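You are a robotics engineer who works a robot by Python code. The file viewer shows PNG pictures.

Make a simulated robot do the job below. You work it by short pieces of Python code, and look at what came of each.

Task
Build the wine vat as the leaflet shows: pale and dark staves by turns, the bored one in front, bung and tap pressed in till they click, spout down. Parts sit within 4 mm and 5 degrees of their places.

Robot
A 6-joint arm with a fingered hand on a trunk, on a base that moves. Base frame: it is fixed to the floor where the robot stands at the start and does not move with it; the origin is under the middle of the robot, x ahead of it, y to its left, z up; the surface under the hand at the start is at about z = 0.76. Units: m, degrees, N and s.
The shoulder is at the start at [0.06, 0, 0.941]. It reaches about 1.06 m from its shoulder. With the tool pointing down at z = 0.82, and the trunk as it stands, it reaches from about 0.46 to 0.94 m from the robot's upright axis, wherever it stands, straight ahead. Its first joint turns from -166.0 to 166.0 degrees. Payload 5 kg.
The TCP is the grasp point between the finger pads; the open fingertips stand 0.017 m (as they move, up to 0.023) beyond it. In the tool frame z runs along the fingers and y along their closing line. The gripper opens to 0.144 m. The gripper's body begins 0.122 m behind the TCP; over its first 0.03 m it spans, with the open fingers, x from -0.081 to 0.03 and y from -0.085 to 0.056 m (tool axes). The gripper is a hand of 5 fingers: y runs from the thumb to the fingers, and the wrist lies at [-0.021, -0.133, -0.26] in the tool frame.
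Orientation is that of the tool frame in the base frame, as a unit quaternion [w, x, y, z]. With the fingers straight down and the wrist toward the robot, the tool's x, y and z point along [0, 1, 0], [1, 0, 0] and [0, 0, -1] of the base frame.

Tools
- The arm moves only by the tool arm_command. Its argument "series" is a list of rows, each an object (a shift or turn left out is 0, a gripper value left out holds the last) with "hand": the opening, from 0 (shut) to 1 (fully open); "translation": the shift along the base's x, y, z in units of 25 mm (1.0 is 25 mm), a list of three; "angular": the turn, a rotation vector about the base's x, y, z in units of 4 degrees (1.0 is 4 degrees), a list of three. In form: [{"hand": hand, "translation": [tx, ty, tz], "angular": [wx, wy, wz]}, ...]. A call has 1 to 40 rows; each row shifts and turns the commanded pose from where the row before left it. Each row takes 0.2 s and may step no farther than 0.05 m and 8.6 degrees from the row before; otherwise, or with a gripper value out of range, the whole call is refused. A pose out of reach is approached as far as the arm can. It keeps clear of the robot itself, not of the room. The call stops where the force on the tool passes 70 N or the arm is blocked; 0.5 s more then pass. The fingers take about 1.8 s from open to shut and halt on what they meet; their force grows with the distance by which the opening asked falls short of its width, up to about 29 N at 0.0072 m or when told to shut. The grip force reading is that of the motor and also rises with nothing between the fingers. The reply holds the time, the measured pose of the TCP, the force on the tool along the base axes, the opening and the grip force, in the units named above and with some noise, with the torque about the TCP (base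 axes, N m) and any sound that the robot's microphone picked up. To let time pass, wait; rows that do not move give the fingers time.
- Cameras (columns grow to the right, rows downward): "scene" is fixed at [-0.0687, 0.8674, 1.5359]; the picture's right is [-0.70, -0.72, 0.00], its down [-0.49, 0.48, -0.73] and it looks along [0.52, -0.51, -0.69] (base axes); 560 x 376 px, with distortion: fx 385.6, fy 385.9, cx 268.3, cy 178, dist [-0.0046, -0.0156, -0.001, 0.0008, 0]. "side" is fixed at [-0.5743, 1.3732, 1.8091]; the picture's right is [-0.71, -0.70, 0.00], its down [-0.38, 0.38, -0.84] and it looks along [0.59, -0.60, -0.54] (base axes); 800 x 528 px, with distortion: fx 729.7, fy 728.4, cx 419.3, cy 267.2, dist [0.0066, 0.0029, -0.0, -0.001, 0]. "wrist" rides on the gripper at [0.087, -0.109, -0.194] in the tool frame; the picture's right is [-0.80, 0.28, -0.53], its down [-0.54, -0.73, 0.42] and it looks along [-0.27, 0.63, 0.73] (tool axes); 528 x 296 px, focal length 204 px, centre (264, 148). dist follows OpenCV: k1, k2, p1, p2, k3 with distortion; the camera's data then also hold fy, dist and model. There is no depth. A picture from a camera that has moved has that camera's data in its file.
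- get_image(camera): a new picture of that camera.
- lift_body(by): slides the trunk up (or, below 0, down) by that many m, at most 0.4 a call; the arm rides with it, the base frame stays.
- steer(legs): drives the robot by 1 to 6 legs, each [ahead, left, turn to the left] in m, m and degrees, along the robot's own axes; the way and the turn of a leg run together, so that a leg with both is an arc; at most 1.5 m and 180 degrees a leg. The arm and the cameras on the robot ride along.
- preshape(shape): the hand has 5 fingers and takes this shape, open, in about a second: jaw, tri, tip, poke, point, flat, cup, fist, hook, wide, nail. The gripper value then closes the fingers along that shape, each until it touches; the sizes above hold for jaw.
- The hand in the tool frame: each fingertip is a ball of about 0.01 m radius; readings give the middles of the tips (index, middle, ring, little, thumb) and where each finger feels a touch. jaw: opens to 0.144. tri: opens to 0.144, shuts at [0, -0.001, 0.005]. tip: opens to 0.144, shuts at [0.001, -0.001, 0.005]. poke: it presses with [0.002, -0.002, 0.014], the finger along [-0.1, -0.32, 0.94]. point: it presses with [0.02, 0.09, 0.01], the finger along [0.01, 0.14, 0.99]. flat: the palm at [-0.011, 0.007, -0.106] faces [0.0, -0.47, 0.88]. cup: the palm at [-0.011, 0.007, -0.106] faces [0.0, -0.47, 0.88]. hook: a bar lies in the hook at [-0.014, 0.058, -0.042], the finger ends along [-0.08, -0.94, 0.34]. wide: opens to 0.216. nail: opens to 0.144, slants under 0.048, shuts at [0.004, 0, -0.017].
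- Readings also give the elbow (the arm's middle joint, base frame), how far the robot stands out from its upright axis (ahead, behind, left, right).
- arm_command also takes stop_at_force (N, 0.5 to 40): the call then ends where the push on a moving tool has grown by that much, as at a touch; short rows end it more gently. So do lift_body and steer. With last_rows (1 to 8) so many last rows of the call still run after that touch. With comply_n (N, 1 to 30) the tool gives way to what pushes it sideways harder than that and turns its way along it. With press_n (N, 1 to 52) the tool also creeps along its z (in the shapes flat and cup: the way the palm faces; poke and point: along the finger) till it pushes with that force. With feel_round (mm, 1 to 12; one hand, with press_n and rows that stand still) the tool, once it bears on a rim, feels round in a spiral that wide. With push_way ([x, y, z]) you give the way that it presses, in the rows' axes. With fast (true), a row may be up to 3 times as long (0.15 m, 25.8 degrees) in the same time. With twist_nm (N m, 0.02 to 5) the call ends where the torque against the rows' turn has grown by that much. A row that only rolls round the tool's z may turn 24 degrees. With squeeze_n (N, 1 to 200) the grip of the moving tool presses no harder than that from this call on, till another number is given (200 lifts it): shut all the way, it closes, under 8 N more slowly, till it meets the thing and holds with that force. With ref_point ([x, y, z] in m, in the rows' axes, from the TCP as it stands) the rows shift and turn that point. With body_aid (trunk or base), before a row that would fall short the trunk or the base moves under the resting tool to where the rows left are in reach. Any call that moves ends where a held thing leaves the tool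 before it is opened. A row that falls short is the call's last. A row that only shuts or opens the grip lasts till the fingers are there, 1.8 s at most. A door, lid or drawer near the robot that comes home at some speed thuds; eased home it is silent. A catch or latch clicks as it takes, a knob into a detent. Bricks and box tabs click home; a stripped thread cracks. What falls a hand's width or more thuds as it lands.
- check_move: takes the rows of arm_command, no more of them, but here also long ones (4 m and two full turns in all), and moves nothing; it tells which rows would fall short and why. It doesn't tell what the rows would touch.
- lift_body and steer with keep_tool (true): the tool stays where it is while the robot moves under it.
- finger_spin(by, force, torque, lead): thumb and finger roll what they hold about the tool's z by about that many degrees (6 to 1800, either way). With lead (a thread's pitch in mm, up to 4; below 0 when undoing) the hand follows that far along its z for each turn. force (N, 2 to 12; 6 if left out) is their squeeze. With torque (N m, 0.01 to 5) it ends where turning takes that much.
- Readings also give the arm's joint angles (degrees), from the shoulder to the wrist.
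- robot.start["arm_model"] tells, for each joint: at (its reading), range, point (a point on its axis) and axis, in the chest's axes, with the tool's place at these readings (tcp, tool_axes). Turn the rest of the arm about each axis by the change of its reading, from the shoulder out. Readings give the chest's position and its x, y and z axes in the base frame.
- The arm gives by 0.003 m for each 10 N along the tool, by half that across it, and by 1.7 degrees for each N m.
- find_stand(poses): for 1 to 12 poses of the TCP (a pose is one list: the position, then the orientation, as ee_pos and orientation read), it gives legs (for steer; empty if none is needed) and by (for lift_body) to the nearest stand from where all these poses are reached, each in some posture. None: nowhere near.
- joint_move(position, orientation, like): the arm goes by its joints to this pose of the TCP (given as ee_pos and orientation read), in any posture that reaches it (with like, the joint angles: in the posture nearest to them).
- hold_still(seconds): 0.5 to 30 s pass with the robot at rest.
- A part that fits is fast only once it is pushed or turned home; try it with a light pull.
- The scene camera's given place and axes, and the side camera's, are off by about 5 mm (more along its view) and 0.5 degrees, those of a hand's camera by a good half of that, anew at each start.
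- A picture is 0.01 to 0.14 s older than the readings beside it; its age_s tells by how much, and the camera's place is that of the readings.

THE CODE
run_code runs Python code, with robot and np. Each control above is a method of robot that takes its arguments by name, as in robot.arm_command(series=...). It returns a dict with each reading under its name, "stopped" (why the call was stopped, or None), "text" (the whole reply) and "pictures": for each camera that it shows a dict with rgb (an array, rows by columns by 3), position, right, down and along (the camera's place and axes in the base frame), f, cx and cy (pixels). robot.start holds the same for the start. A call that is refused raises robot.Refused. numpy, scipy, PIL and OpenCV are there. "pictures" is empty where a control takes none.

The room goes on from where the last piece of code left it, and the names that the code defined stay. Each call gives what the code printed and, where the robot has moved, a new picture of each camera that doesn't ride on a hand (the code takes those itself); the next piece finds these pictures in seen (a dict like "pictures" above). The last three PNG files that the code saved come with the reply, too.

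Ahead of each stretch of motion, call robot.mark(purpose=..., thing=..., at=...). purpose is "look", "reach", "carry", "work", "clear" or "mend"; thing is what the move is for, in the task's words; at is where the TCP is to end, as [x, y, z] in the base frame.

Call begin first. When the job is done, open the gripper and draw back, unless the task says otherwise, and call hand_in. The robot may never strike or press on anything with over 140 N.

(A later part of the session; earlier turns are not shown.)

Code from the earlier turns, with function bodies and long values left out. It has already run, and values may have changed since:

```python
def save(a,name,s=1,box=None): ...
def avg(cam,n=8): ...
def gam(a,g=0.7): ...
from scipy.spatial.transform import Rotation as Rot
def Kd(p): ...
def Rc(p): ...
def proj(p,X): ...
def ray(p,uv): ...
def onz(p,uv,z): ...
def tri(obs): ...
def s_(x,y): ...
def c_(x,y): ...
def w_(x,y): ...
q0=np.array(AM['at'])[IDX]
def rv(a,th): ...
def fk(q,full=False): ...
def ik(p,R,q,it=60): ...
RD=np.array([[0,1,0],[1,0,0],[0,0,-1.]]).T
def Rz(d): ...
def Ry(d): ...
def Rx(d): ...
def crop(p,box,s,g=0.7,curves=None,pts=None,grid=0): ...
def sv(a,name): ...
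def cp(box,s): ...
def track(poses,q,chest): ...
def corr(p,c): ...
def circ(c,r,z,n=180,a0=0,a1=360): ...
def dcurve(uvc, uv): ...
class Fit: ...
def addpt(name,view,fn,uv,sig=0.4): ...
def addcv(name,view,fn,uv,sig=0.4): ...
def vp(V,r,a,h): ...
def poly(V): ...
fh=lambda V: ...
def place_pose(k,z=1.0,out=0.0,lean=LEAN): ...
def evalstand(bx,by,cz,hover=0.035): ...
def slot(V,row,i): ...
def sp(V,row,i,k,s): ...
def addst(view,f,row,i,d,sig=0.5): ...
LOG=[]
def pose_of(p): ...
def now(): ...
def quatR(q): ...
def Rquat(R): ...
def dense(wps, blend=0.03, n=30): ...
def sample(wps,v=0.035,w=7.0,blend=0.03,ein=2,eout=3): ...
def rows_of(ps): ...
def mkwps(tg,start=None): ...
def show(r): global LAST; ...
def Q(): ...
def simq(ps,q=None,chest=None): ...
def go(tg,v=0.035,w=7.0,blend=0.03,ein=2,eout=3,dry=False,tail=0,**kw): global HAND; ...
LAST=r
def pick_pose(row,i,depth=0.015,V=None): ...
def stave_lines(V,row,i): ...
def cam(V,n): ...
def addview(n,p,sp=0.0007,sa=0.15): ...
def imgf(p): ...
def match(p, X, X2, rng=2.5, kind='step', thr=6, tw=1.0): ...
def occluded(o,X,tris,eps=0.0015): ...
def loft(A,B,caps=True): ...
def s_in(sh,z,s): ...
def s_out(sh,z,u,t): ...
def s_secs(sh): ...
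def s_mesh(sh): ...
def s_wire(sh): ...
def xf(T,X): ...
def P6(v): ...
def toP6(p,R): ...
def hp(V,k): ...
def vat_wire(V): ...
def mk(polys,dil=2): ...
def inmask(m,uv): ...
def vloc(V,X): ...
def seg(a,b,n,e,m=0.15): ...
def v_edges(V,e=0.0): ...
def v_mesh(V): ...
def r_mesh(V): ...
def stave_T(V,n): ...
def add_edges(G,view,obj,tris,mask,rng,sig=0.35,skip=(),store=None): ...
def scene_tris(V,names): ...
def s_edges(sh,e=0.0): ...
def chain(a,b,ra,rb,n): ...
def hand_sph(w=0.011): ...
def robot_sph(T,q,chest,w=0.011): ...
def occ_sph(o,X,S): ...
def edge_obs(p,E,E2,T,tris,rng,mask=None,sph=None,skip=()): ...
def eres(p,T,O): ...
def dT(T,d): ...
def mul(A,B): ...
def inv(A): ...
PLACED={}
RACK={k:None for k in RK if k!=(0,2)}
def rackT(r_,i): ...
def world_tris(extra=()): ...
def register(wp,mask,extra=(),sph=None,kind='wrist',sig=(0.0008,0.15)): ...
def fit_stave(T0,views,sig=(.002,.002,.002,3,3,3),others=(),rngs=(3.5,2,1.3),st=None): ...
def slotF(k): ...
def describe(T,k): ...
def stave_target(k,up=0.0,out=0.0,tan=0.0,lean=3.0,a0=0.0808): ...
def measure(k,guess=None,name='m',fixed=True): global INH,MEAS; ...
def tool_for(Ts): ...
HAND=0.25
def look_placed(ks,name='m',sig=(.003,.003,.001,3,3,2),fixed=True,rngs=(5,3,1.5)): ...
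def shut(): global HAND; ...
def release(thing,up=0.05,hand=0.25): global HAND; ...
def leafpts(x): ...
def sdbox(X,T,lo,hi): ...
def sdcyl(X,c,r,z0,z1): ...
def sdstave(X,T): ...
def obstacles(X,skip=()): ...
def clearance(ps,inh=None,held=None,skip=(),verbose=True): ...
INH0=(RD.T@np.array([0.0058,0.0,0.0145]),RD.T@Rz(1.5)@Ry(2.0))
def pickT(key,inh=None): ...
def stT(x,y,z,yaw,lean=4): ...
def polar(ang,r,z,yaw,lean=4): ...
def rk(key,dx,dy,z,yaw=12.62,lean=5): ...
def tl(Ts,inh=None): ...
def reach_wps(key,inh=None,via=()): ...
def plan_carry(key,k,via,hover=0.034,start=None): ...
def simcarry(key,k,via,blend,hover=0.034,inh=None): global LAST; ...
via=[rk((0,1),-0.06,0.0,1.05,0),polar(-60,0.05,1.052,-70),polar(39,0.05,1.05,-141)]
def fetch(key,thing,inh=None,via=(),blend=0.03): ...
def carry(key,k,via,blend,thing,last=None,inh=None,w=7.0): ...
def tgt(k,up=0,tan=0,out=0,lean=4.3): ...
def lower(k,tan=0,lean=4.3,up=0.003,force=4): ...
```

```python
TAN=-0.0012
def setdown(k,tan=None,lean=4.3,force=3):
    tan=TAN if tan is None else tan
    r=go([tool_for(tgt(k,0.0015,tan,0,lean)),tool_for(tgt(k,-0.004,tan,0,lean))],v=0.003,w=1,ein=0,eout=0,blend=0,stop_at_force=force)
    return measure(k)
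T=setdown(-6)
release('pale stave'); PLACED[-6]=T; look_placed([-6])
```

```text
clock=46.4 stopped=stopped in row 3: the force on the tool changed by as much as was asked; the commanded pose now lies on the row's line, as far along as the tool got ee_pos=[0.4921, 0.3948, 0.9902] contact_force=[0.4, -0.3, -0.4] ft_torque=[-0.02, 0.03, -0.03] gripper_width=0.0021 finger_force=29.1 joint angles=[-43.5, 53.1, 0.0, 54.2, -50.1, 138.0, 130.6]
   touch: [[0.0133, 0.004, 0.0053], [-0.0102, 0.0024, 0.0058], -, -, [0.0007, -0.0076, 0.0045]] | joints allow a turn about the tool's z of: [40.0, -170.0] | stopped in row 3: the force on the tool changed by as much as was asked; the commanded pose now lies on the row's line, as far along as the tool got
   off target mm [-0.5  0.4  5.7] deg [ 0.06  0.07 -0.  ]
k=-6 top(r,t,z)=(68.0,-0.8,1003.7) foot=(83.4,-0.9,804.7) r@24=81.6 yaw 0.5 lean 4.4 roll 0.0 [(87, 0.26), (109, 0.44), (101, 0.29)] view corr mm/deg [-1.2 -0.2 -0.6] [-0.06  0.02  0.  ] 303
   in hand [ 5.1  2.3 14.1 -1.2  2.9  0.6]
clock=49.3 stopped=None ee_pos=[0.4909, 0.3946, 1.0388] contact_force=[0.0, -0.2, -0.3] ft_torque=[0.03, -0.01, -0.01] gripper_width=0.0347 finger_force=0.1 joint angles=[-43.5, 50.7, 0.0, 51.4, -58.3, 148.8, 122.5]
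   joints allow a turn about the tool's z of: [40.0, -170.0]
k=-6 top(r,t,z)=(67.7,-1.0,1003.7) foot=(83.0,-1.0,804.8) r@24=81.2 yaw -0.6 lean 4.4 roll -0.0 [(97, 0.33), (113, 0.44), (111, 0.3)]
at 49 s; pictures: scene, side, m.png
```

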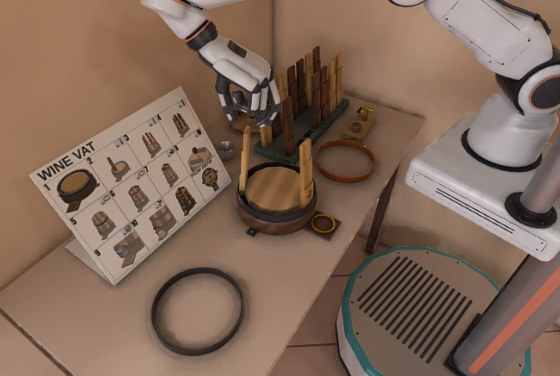

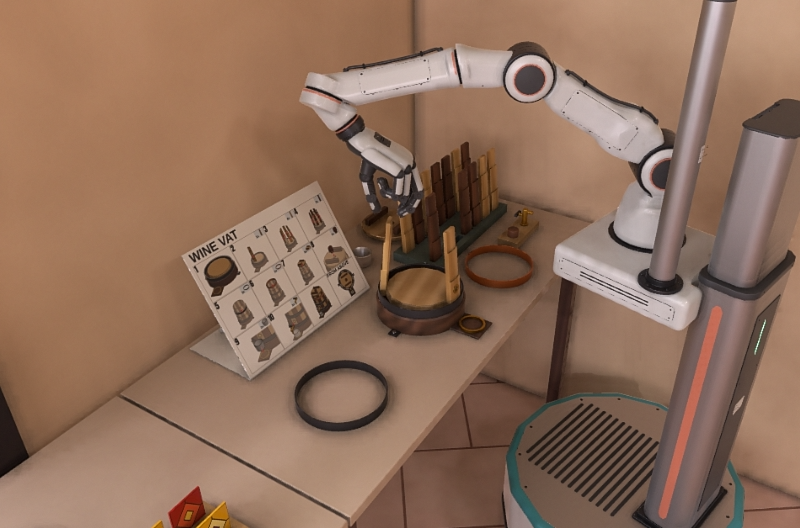

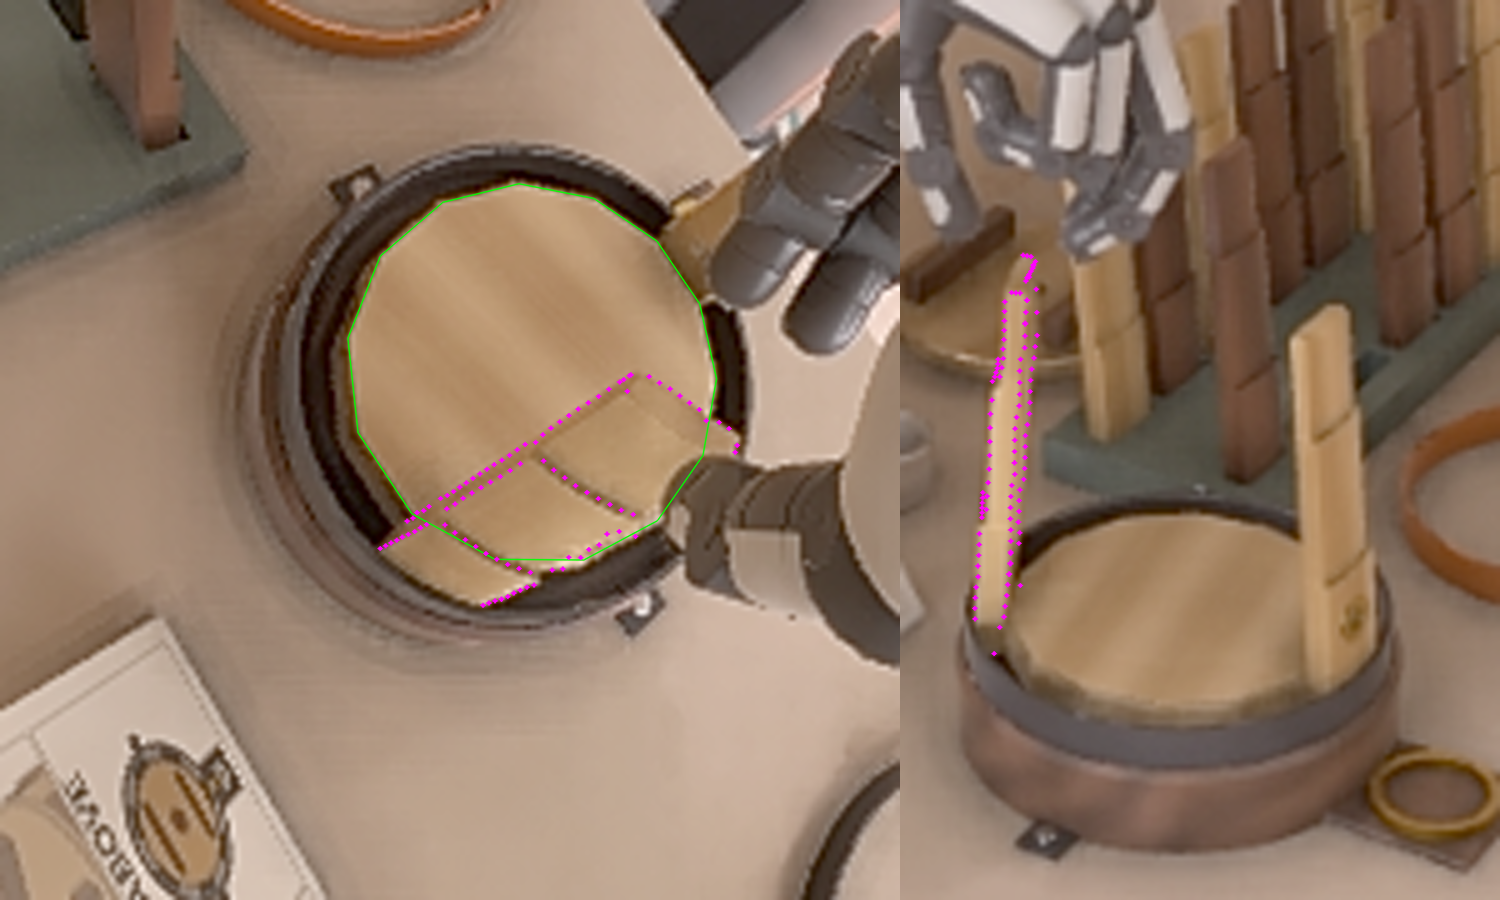

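```python
INHP=(RD.T@np.array([0.0058,-0.0022,0.0145]),RD.T@Rz(1.0)@Ry(2.0))
INH0=(RD.T@np.array([0.0056,0.0003,0.0143]),RD.T@Rz(0.8)@Ry(3.2))
def pickT(key,inh=None): return mul(rackT(*key),inv(inh or INHP))
def reach_wps(key,inh=None,via=()):
    p,R=pickT(key,inh); return list(via)+[(p-R[:,2]*0.085,R,0.28),(p,R,0.25)]
def plan_carry(key,k,via,hover=0.034,start=None):
    T=start or pickT(key)
    return [(T[0]+rackT(*key)[1][:,2]*0.042,T[1])]+[tl(x) for x in via]+[tl(tgt(k,hover,TAN))]
def carry(key,k,via,blend,thing,last=None,inh=None,w=7.0):
    p,R=now(); end=tl(last if last is not None else tgt(k,0.034,TAN),inh)
    robot.mark(purpose='carry',thing=thing,at=[float(x) for x in tl(tgt(k),inh)[0]])
    up=rackT(*key)[1][:,2]
    r=go([(p+up*0.042,R)]+[tl(x,inh) for x in via]+[end],blend=blend,ein=3,w=w)
    if r['stopped']: raise RuntimeError('stopped')
    return measure(k,inh or INH0)
def midvia(key,dz=0.02,f=0.5,sgn=None,inh=None):
    p,R=now(); p2,R2=pickT(key,inh); y1=toP6(p,R@RD.T)[3]; y2=toP6(p2,R2@RD.T)[3]
    if sgn is not None and np.sign(y1)!=sgn: y1+=sgn*360
    q=p+(p2-p)*f; q[2]=max(p[2],1.04)+dz
    return [(q,Rz(y1+(y2-y1)*f)@Ry(2)@RD,0.28)]
key=(1,0);k=-4
v0=midvia(key,0.012,0.4)
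ps=go(reach_wps(key,via=v0),dry=True,blend=0.04); clearance(ps)
via=[rk(key,-0.02,0.07,1.05,0),polar(-20,0.03,1.052,-60),polar(90,0.05,1.05,-90)]; bl=[0.015,0.04,0.05,0.02]
simcarry(key,k,via,bl)
```

```text
n=26 err=0.0000 minsv=0.035 margin=15 maxstep=14 end=[-18.  23. 110. -21.  16.  18.]
p-6:23 p-6:23 p-6:24 p-6:26 p-6:27 p-6:29 p-6:32 p-6:37 p-6:42 p-6:49 p-6:56 p-6:63 p-6:72 p-6:81 r10:82 r10:74 r10:67 r10:62 r10:59 r10:58 r10:57 r10:54 r10:48 r10:27 r10:11 r10:9 r10:9
n=20 err=0.0000 minsv=0.035 margin=37 maxstep=17 end=[-57.  40.  72. -61. 123. 107.]
r11:17/rack:-16 r11:17/rack:-9 r11:17/rack:7 r11:35/r11:25 r00:64/rack:46 r00:77/r00:46 r00:84/vat:45 r00:85/vat:34 p-6:80/vat:26 p-6:65/vat:25 p-6:52/vat:25 p-6:43/vat:25 p-6:38/p-6:25 p-6:37/p-6:22 p-6:37/p-6:23 p-6:35/p-6:23 p-6:34/p-6:20 p-6:33/p-6:17 p-6:30/p-6:21 p-6:24/vat:16 p-6:22/vat:11
at 49 s; pictures: none, as the robot has not moved
```

```python
via=[rk(key,-0.02,0.07,1.05,0),polar(-60,0.03,1.052,-60),polar(100,0.045,1.05,-90)]
fetch(key,'pale stave',via=v0,blend=0.04)
T=carry(key,k,via,bl,'pale stave')
```

```text
clock=54.8 stopped=None ee_pos=[0.6478, 0.2035, 0.9505] contact_force=[-1.0, 0.3, 0.0] ft_torque=[0.02, -0.01, -0.01] gripper_width=0.0352 finger_force=0.1 joint angles=[-18.2, 22.9, 0.0, 110.3, -17.7, 15.6, 15.1]
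   joints allow a turn about the tool's z of: [0.0, 0.0]
   off target mm [ 0.7 -0.2 -1.7] deg [0.36 0.36 0.24]
clock=56.3 stopped=None ee_pos=[0.6476, 0.2036, 0.9507] contact_force=[-1.0, 0.3, 0.3] ft_torque=[0.0, -0.04, -0.04] gripper_width=0.0049 finger_force=29.3 joint angles=[-18.2, 22.8, 0.0, 110.3, -17.9, 15.6, 15.4]
   mean force: [0.04, 0.21, 0.05] | touch: [[0.0114, 0.0015, 0.0058], [-0.013, 0.0048, 0.0054], -, -, [0.0, -0.0067, 0.005]] | joints allow a turn about the tool's z of: [0.0, 0.0]
clock=60.8 stopped=None ee_pos=[0.4358, 0.4201, 1.0246] contact_force=[0.3, -0.1, -0.9] ft_torque=[-0.06, 0.01, 0.0] gripper_width=0.0036 finger_force=28.7 joint angles=[-57.0, 40.1, 0.0, 71.7, -61.6, 123.6, 106.9]
   touch: [[0.0131, 0.0039, 0.0057], [-0.0116, 0.0051, 0.0058], -, -, [0.0002, -0.0077, 0.0043]] | joints allow a turn about the tool's z of: [80.0, -120.0]
   off target mm [-0.  -0.3  2.2] deg [-0.39  0.05  0.08]
k=-4 top(r,t,z)=(67.0,-2.1,1039.1) foot=(77.6,-6.2,839.9) r@24=76.4 yaw 3.5 lean 3.1 roll -1.0 [(89, 0.18), (108, 0.27), (107, 0.33)] view corr mm/deg [-0.2  0.  -0. ] [-0.   -0.1   0.22] 377
   in hand [ 6.1 -0.3 14.   4.1  2.4 -0.8]
at 61 s; pictures: scene, side, m.png
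```

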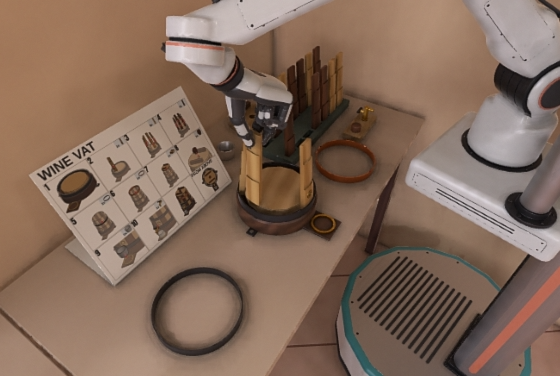

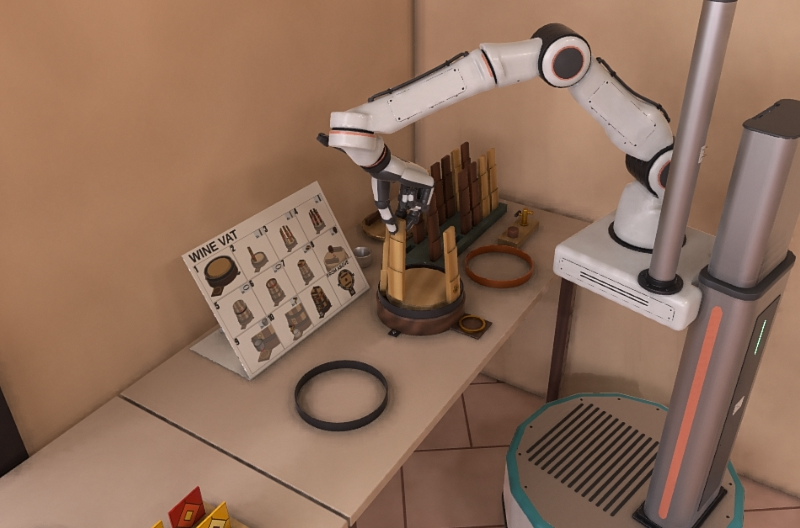

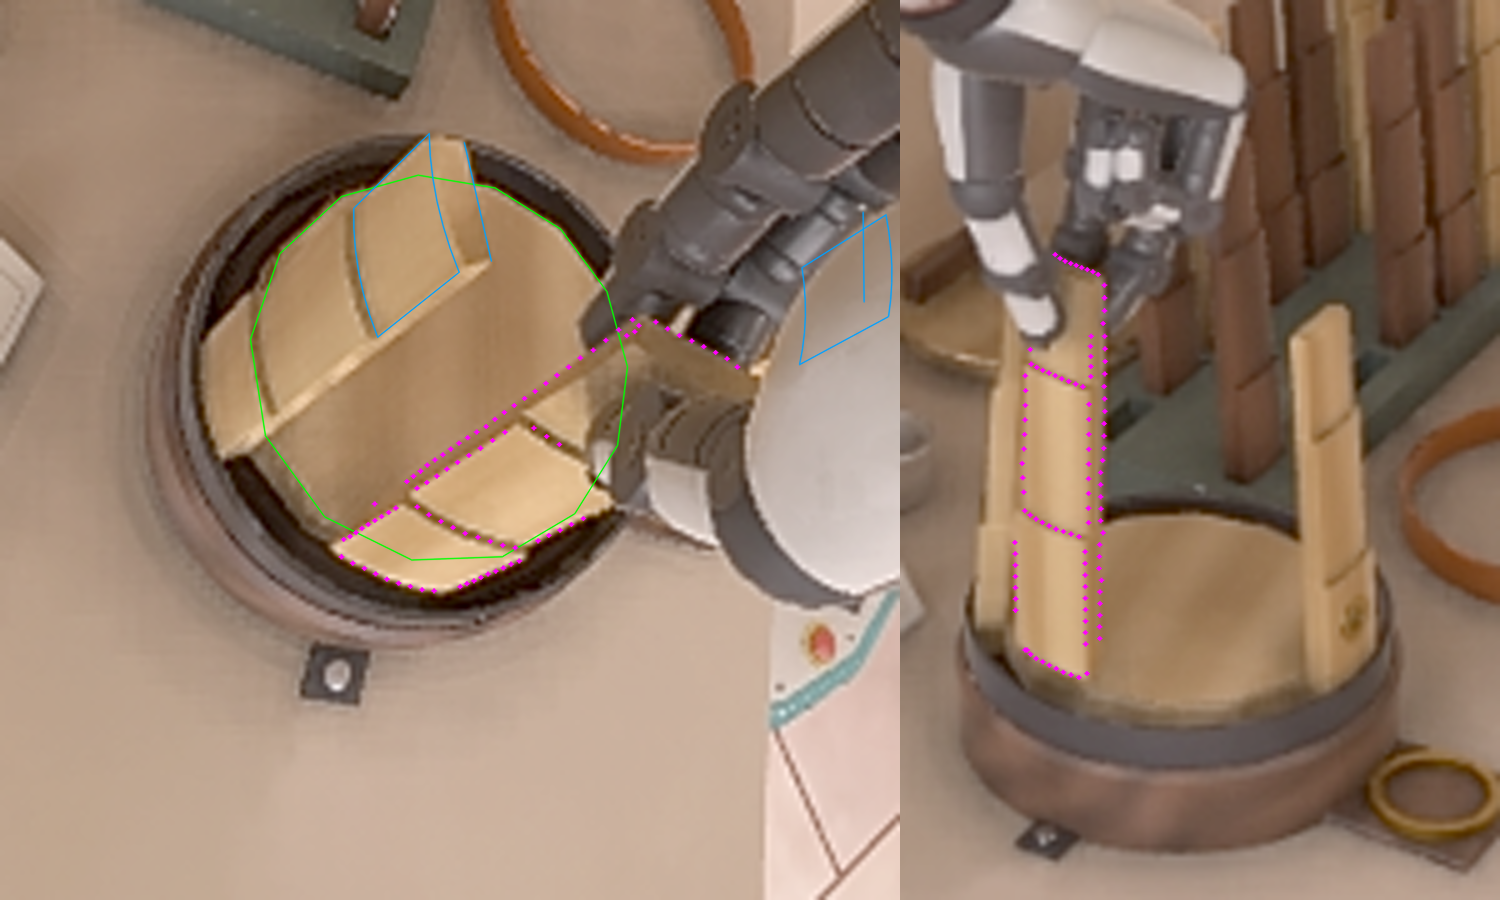

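```python
OFF=np.zeros(6)
def go(tg,v=0.035,w=7.0,blend=0.03,ein=2,eout=3,dry=False,tail=0,ff=0.0,**kw):
    global HAND,OFF
    wps=mkwps(tg); fin=wps[-1]
    if ff: wps=[wps[0]]+[(a[0]+ff*OFF[:3],Rot.from_rotvec(ff*OFF[3:]).as_matrix()@a[1],a[2]) for a in wps[1:]]
    ps=sample(wps,v,w,blend,ein,eout); rows=rows_of(ps)
    if dry:
        print(simq(ps)); return ps
    rows+=[{'hand':rows[-1]['hand']}]*tail
    for i in range(0,len(rows),40):
        r=robot.arm_command(series=rows[i:i+40],**kw); HAND=rows[i:i+40][-1]['hand']
        if r['stopped']: break
    show(r); wp=robot.get_image(camera='wrist')['pictures']['wrist']; LOG.append((r['ee_pos'],r['orientation'],wp['position'],Rc(wp)))
    p,R=pose_of(wp); OFF=np.concatenate([p-fin[0],Rot.from_matrix(R@fin[1].T).as_rotvec()])
    print('   off target mm',np.round(OFF[:3]*1000,1),'deg',np.round(np.degrees(OFF[3:]),2))
    if r['stopped']: OFF=np.zeros(6)
    return r
def show(r):
    global LAST
    LAST=r
    print('t=%s'%r['clock'],'STOP:'+r['stopped'][:70] if r['stopped'] else '',' '.join('%s=%s'%(k[:7],r.get(k)) for k in ['ee_pos','contact_force','ft_torque','gripper_width','finger_force','joint angles']))
    ex=[l for l in r['text'].split('\n') if l.split(':')[0] not in ('clock','ee_pos','orientation','contact_force','ft_torque','gripper_width','finger_force','shape','fingertips','joint angles','elbow','trunk travel left (down, up)','robot x, y, heading','stands out','chest position','chest axes',"joints allow a turn about the tool's z of") and not l.startswith('stopped in row')]
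    if ex: print('  ',' | '.join(ex))
def lower(k,tan=None,lean=4.3,up=0.003,force=4):
    tan=TAN if tan is None else tan
    r=go([tool_for(tgt(k,0.027,tan,-0.0003,lean)),tool_for(tgt(k,up,tan,0,lean))],v=0.005,w=1.5,ein=0,eout=1,blend=0.002,stop_at_force=force,ff=0.5)
    return measure(k)
OFF=np.array([0,-0.0003,0.0022,*np.radians([-0.39,0.05,0.08])])
T=lower(k)
```

```text
t=62.8  ee_pos=[0.4363, 0.4205, 0.9927] contact=[0.1, 0.3, -0.4] ft_torq=[-0.02, -0.01, -0.01] gripper=0.0036 finger_=29.0 joint a=[-56.5, 41.7, 0.0, 73.4, -56.6, 117.8, 114.3]
   touch: [[0.0125, 0.0048, 0.0059], [-0.0118, 0.0051, 0.0053], -, -, [-0.0001, -0.0074, 0.004]]
   off target mm [-0.4 -0.3  1.3] deg [0.06 0.15 0.1 ]
k=-4 top(r,t,z)=(67.6,-1.7,1006.7) foot=(83.3,-1.5,807.8) r@24=81.4 yaw -0.2 lean 4.5 roll 0.0 [(92, 0.19), (96, 0.19), (100, 0.23)] view corr mm/deg [ 0.   0.4 -0.4] [ 0.01 -0.04  0.04] 368
   in hand [ 6.6 -0.5 13.6  3.9  2.5 -0.8]
at 63 s; pictures: scene, side, m.png
```

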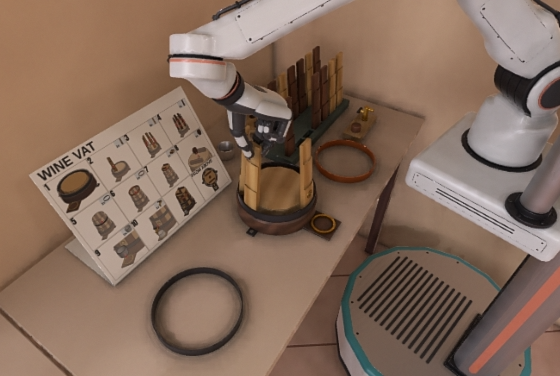

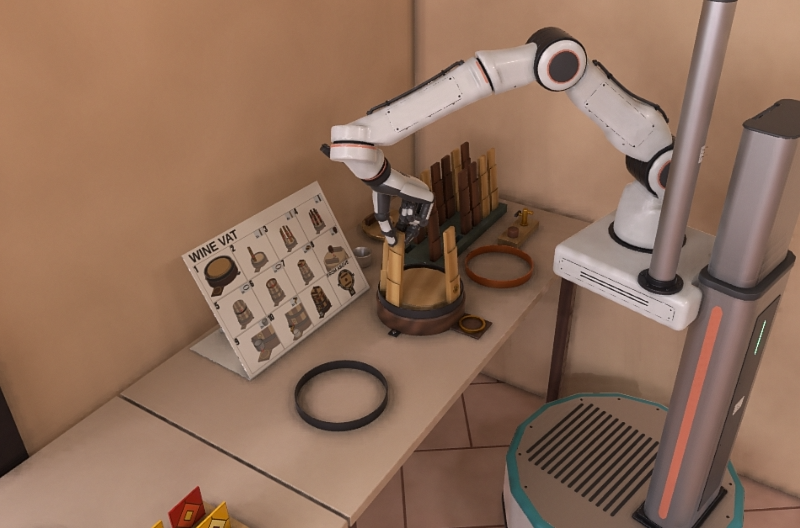

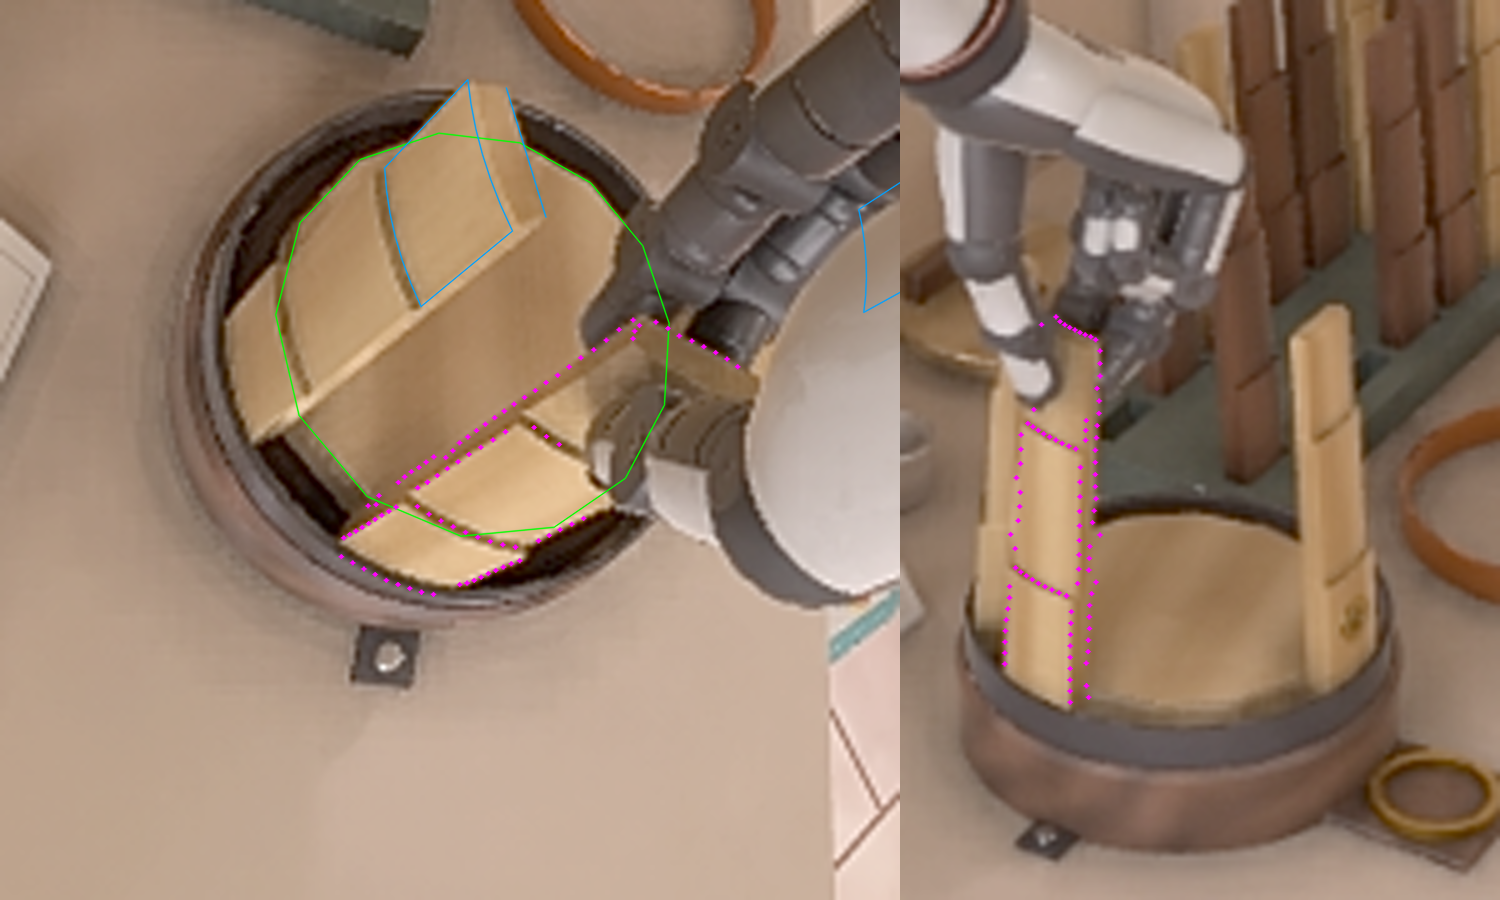

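```python
T=setdown(k)
release('pale stave'); PLACED[k]=T; look_placed([k])
key=(1,2);k=-2
v0=midvia(key,0.012,0.4)
ps=go(reach_wps(key,via=v0),dry=True,blend=0.04); clearance(ps)
via=[rk(key,-0.05,0.02,1.04,8),rk(key,-0.16,0.04,1.052,-10),polar(-70,0.04,1.052,-38),polar(141,0.045,1.05,-38)]; bl=[0.015,0.03,0.05,0.05,0.02]
simcarry(key,k,via,bl)
```

```text
t=64.0 STOP:stopped in row 3: the force on the tool changed by as much as was aske ee_pos=[0.4369, 0.4204, 0.9892] contact=[-0.1, -0.7, 0.0] ft_torq=[-0.05, -0.05, 0.01] gripper=0.0035 finger_=29.5 joint a=[-56.5, 42.1, 0.0, 73.3, -56.4, 117.4, 114.7]
   touch: [[0.0124, 0.0041, 0.0057], [-0.0114, 0.0047, 0.0056], -, -, [0.0001, -0.007, 0.0039]]
   off target mm [0.5 0.2 4.7] deg [ 0.18 -0.23 -0.12]
k=-4 top(r,t,z)=(68.5,-1.0,1003.0) foot=(82.9,-0.5,804.0) r@24=81.2 yaw -1.0 lean 4.1 roll 0.1 [(82, 0.18), (98, 0.25), (102, 0.2)] view corr mm/deg [-0.6  0.8  0. ] [ 0.05 -0.14  0.14] 366
   in hand [ 6.2 -0.5 13.8  3.1  2.1 -0.7]
t=66.7  ee_pos=[0.437, 0.4209, 1.0387] contact=[0.0, 0.1, -0.2] ft_torq=[-0.03, -0.04, -0.01] gripper=0.0355 finger_=0.0 joint a=[-56.4, 39.4, 0.0, 70.6, -61.5, 125.7, 107.8]
k=-4 top(r,t,z)=(67.8,-1.0,1003.0) foot=(82.6,-0.6,804.0) r@24=80.9 yaw -1.3 lean 4.2 roll 0.0 [(96, 0.21), (113, 0.26), (114, 0.24)]
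n=20 err=0.0000 minsv=0.034 margin=35 maxstep=23 end=[ -6.  23. 110.  10.  15. -23.]
p-4:25 p-4:22 p-4:20 p-4:25 p-6:27 p-6:31 p-6:41 p-6:59 r00:79 r00:71 r00:69 r00:68 r00:63 r11:59 r11:57 r12:57 r12:51 r12:26 r12:11 r12:9 r12:9
n=19 err=0.0000 minsv=0.034 margin=13 maxstep=18 end=[-66.  17. 108. -61.  83.  98.]
r11:13/rack:-16 r11:13/rack:-10 r11:14/rack:6 r11:22/r11:9 r11:35/r11:21 r11:58/r03:38 r03:67/r00:34 r00:70/r00:40 r00:73/r00:49 r00:74/r00:56 r00:75/vat:50 r00:80/vat:29 p0:90/vat:26 p0:68/vat:26 p0:53/vat:26 p0:44/vat:25 p0:35/p0:23 p0:31/vat:22 p0:23/vat:15 p0:20/vat:11
at 67 s; pictures: scene, side, m.png
```

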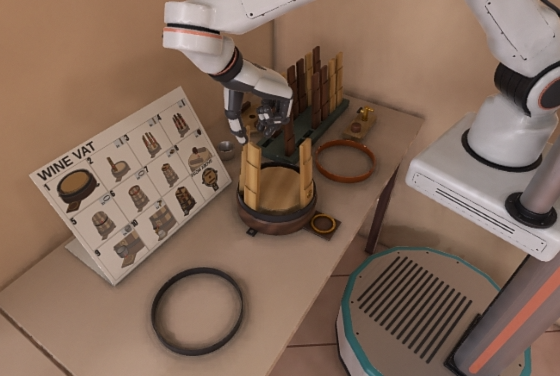

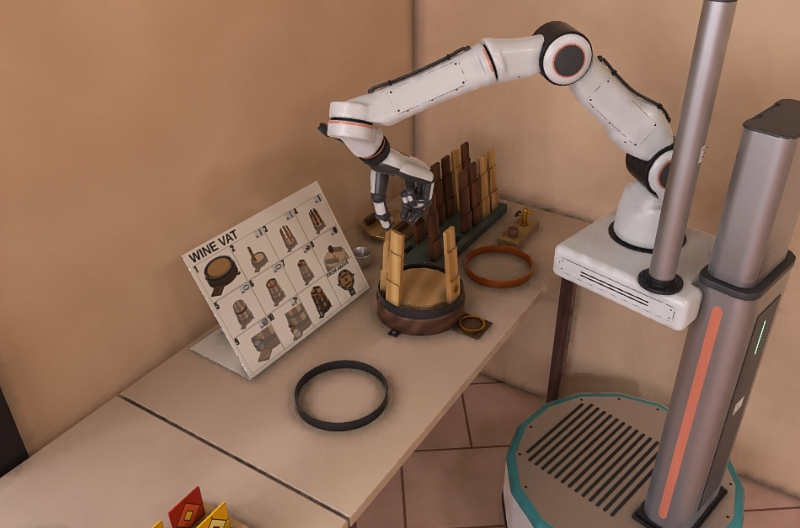

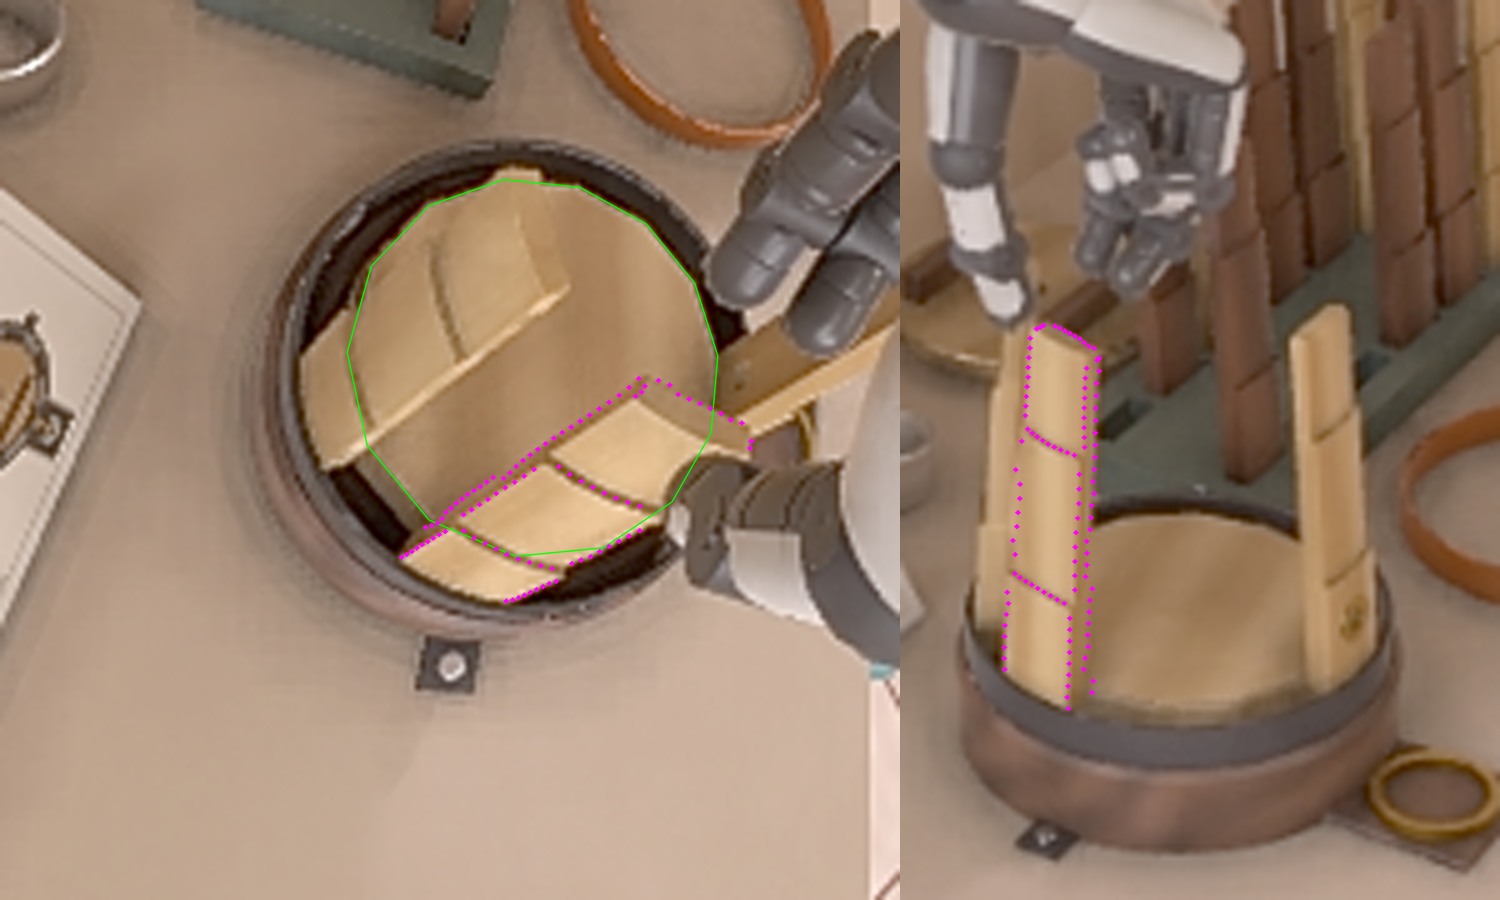

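```python
via[0]=rk(key,-0.05,0.004,1.04,12)
def okfit(T,k,rmax=0.012):
    p,R=mul(inv(slotF(k)),T); f=p+R@[0,0,-0.1995]
    return abs(-f[0]-0.0827)<rmax and abs(f[1])<rmax and 0.832<f[2]<0.846
fetch(key,'pale stave',via=v0,blend=0.04)
T=carry(key,k,via,bl,'pale stave')
import shutil; shutil.copy('m.png','m0.png')
if okfit(T,k): T=lower(k)
```

```text
t=71.1  ee_pos=[0.6704, 0.0943, 0.9507] contact=[-0.4, 0.2, -0.4] ft_torq=[-0.03, 0.0, 0.03] gripper=0.0373 finger_=0.0 joint a=[-5.6, 22.5, 0.0, 110.6, 11.7, 15.4, -23.9]
   off target mm [-2.  -0.8  1.5] deg [ 0.35  0.01 -0.02]
t=72.8  ee_pos=[0.6706, 0.0945, 0.9506] contact=[0.2, -1.0, -0.5] ft_torq=[0.01, -0.04, 0.02] gripper=0.0064 finger_=28.6 joint a=[-5.6, 22.6, 0.0, 110.6, 11.6, 15.4, -23.7]
   mean force: [-0.09, -0.09, -0.04] | touch: [[0.0119, 0.0045, 0.0054], [-0.0118, 0.0057, 0.0052], -, -, [0.0003, -0.0068, 0.0045]]
t=77.8  ee_pos=[0.3779, 0.3892, 1.0226] contact=[1.1, -0.3, -1.2] ft_torq=[-0.01, -0.02, -0.01] gripper=0.0052 finger_=28.8 joint a=[-65.5, 16.3, 0.0, 108.4, -60.9, 83.3, 98.1]
   touch: [[0.0123, 0.0057, 0.0047], [-0.0138, 0.005, 0.0049], -, -, [0.0004, -0.0067, 0.004]]
   off target mm [-1.3 -3.  -0.4] deg [-0.17  0.26  0.37]
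k=-2 top(r,t,z)=(67.4,-6.0,1036.1) foot=(80.4,-4.3,837.1) r@24=78.9 yaw 0.1 lean 3.7 roll 0.5 [(94, 0.3), (89, 0.31), (83, 0.27)] view corr mm/deg [ 0.2  0.2 -1.1] [-0.03  0.09  0.06] 503
   in hand [ 5.9 -1.8 13.3  0.5  2.5  0.8]
t=79.6  ee_pos=[0.3808, 0.392, 0.9926] contact=[0.0, -0.1, -1.2] ft_torq=[0.05, 0.02, -0.04] gripper=0.0052 finger_=28.8 joint a=[-65.0, 19.5, 0.0, 108.6, -59.8, 79.6, 100.8]
   touch: [[0.0139, 0.0056, 0.0046], [-0.0135, 0.0054, 0.0049], -, -, [0.0009, -0.0072, 0.0035]]
   off target mm [-0.7 -1.3 -0.1] deg [ 0.08 -0.03  0.03]
k=-2 top(r,t,z)=(66.2,-2.2,1005.1) foot=(83.2,-2.2,806.4) r@24=81.2 yaw 0.1 lean 4.9 roll 0.0 [(90, 0.27), (75, 0.25), (71, 0.24)] view corr mm/deg [-0.7 -0.3 -0.8] [-0.09 -0.02  0.16] 500
   in hand [ 6.5 -1.9 12.9  0.6  3.1  0.8]
at 80 s; pictures: scene, side, m0.png, m.png
```

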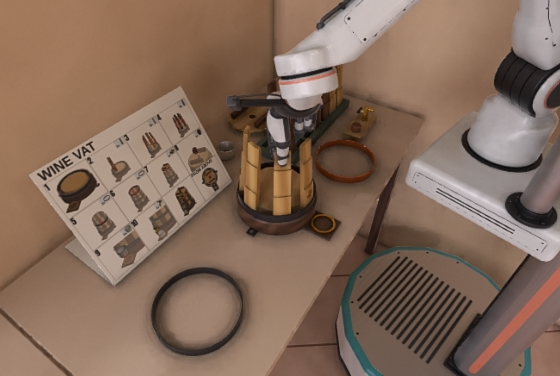

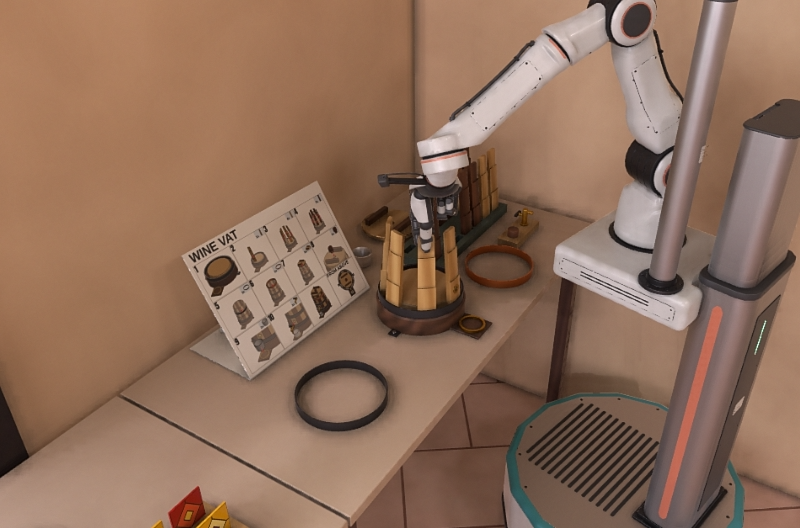

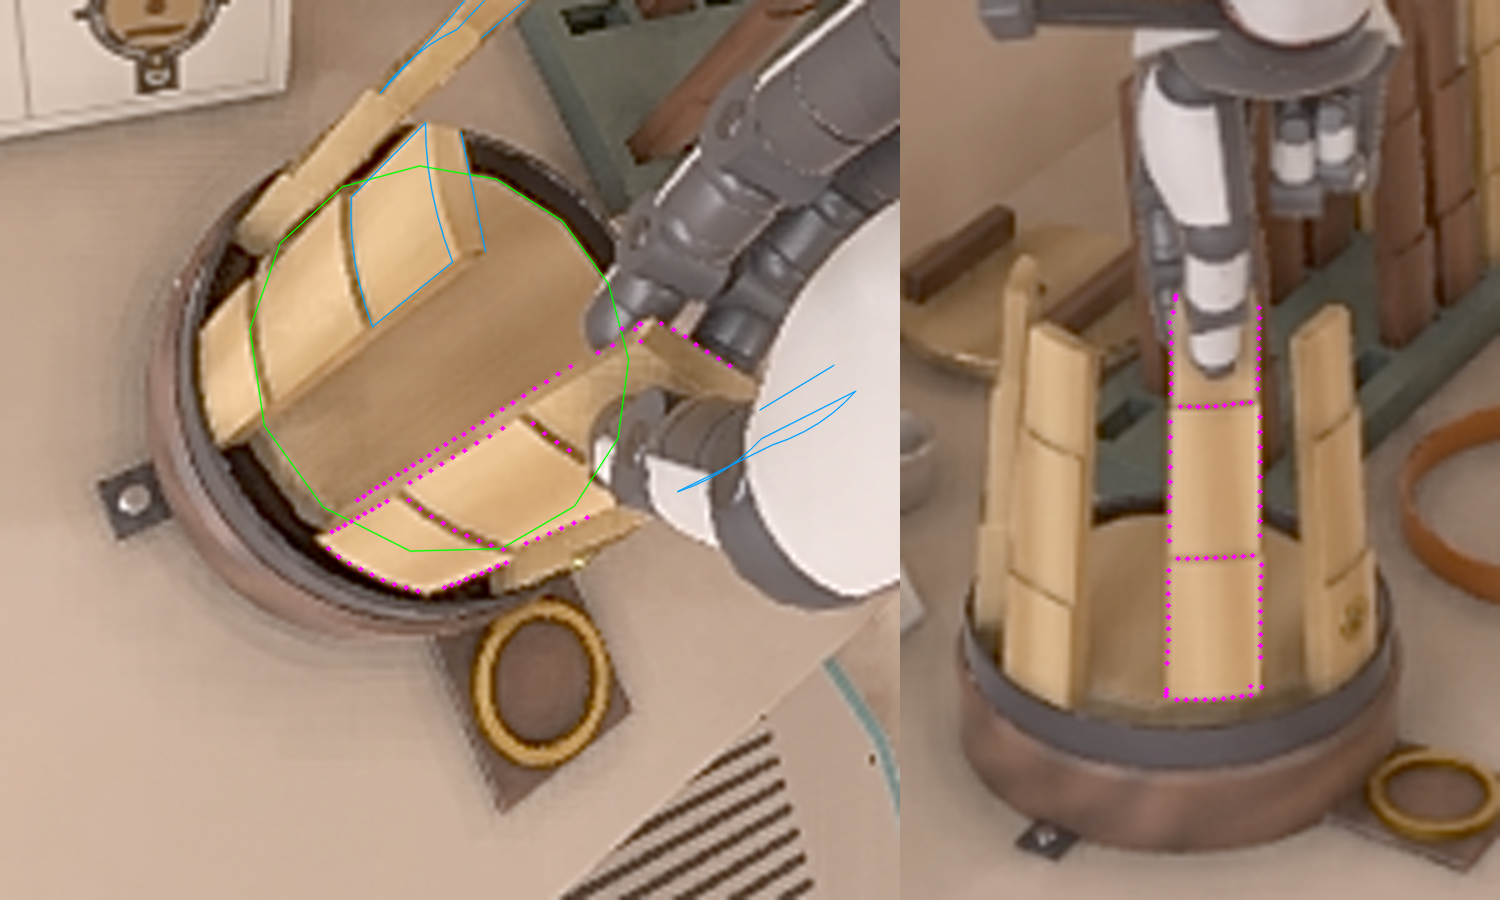

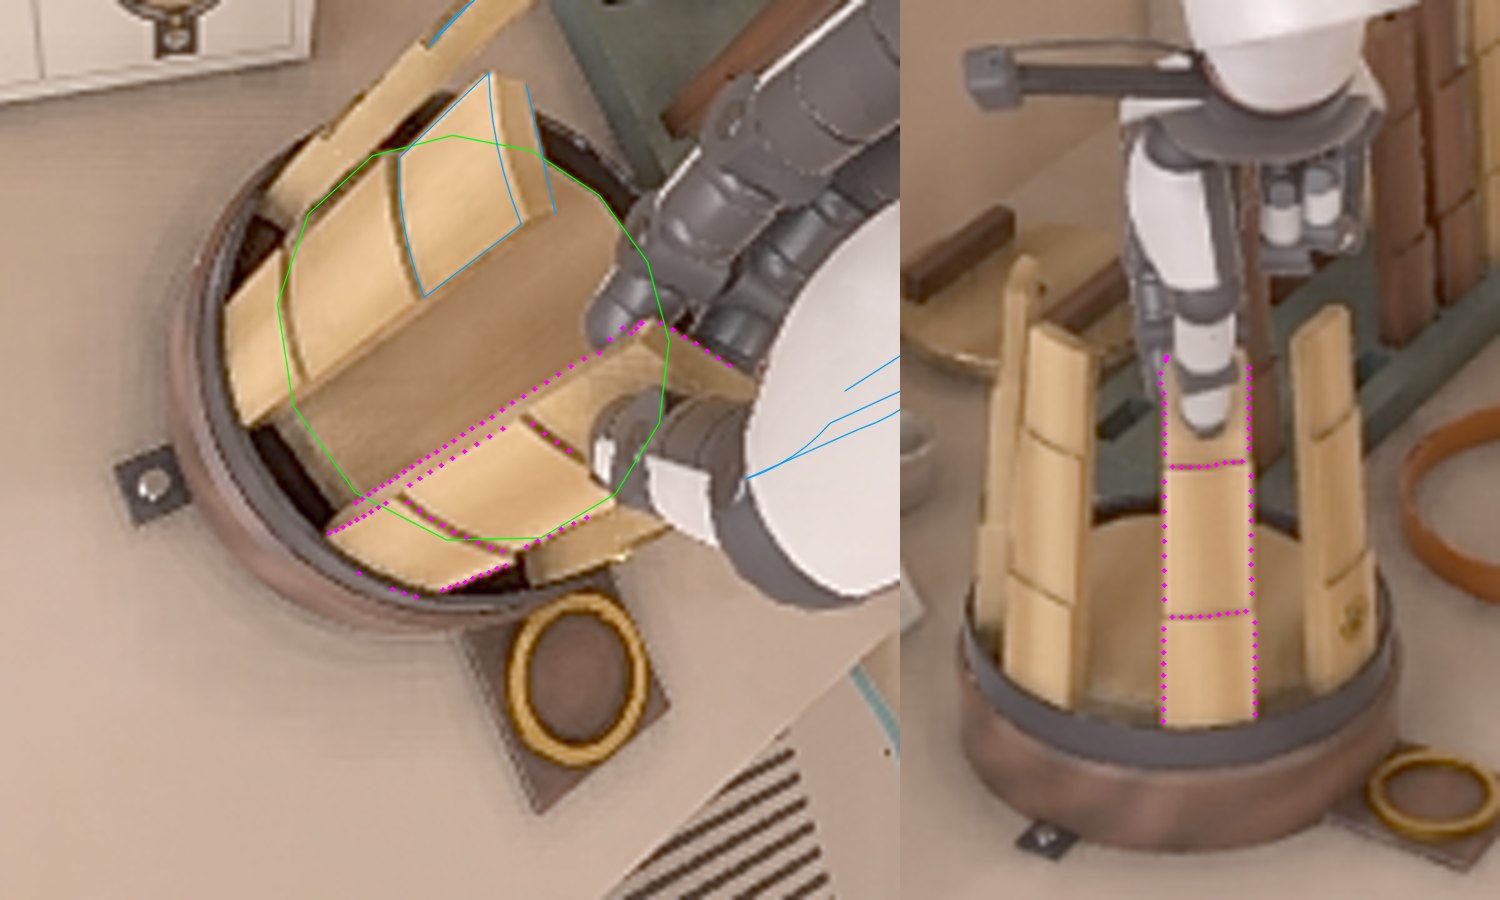

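```python
T=setdown(k,tan=-0.0011)
release('pale stave'); PLACED[k]=T; look_placed([k])
def tilt(inh,phi):
    Rp=Ry(phi); c=np.array([0,0,0.005]); return mul(inv((c-Rp@c,Rp)),inh)
chest=np.array(LAST['chest position'])
for phi in (-20,-15,-10,0,10,15,20):
    inh=tilt(INH0,phi); out=[]
    for sg,ks in ((1,np.arange(0,6.1,.5)),(-1,np.arange(0,-8.1,-.5))):
        o=track([tl(tgt(x,0.034),inh) for x in ks]+[tl(tgt(ks[-1],0),inh)],q0,chest)
        out+=[np.round(o[-2][0][3:]),np.round(o[-1][0][3:]),round(o[-2][1],3)]
    T_=pickT((0,6),tilt(INHP,phi)); o=track([(T_[0]+[0,0,.06],T_[1]),T_],np.array([-4,10,121,10,21,-27.]),chest)
    print(phi,*out,'pick',np.round(o[-1][0]))
```

```text
t=80.6 STOP:stopped in row 3: the force on the tool changed by as much as was aske ee_pos=[0.3807, 0.3951, 0.9904] contact=[0.1, 0.5, 0.6] ft_torq=[0.03, 0.03, 0.03] gripper=0.0054 finger_=29.0 joint a=[-65.4, 20.1, 0.0, 108.1, -60.3, 80.1, 101.1]
   touch: [[0.0134, 0.0034, 0.0051], [-0.0129, 0.0051, 0.0049], -, -, [0.0004, -0.0073, 0.0038]]
   off target mm [1.4 2.  4.4] deg [-0.01  0.14  0.14]
k=-2 top(r,t,z)=(67.8,-0.8,1003.0) foot=(83.2,-0.0,804.1) r@24=81.4 yaw 0.5 lean 4.4 roll 0.3 [(84, 0.28), (75, 0.28), (69, 0.22)] view corr mm/deg [ 0.6  0.4 -0.6] [-0.05 -0.07  0.15] 508
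   in hand [ 6.6 -2.4 12.3  0.9  3.1  1.2]
t=83.2  ee_pos=[0.3815, 0.3945, 1.0401] contact=[0.2, 0.1, 0.3] ft_torq=[0.0, 0.01, 0.01] gripper=0.0352 finger_=0.1 joint a=[-65.3, 16.2, 0.0, 105.6, -61.4, 86.5, 94.5]
k=-2 top(r,t,z)=(60.9,0.2,1002.5) foot=(84.0,0.1,804.3) r@24=81.3 yaw -0.7 lean 6.7 roll -0.1 [(97, 0.2), (82, 0.24), (80, 0.13)]
-20 [   3.  103. -193.] [   5.   99. -194.] 0.0 [  3. 103. 167.] [  5.  99. 166.] 0.0 pick [ 12.  18. 119. -20.   5. -14.]
-15 [  -2.  106. -189.] [   0.  102. -189.] 0.0 [ -2. 106. 171.] [  0. 102. 171.] 0.0 pick [ 15.  19. 117.  23.  10. -58.]
-10 [  -7.  110. -186.] [  -4.  105. -185.] 0.0 [ -7. 110. 174.] [ -4. 105. 175.] 0.0 pick [ 17.  20. 115.  34.  16. -71.]
0 [ -17.  119. -181.] [ -14.  114. -180.] 0.0 [-17. 119. 179.] [-14. 114. 180.] 0.0 pick [ 22.  23. 110.  40.  29. -80.]
10 [ -29.  131. -180.] [ -25.  126. -177.] 0.0 [-29. 131. 180.] [-25. 126. 183.] 0.0 pick [ 26.  27. 105.  40.  41. -84.]
15 [ -36.  140. -182.] [ -32.  133. -178.] 0.0 [-36. 140. 178.] [-32. 133. 182.] 0.0 pick [ 28.  29. 102.  40.  47. -85.]
20 [ -46.  151. -186.] [ -41.  143. -181.] 0.0 [-102.  209.  119.] [-108.  217.  111.] 0.0 pick [ 30.  32. 100.  40.  53. -86.]
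at 83 s; pictures: scene, side, m.png
```

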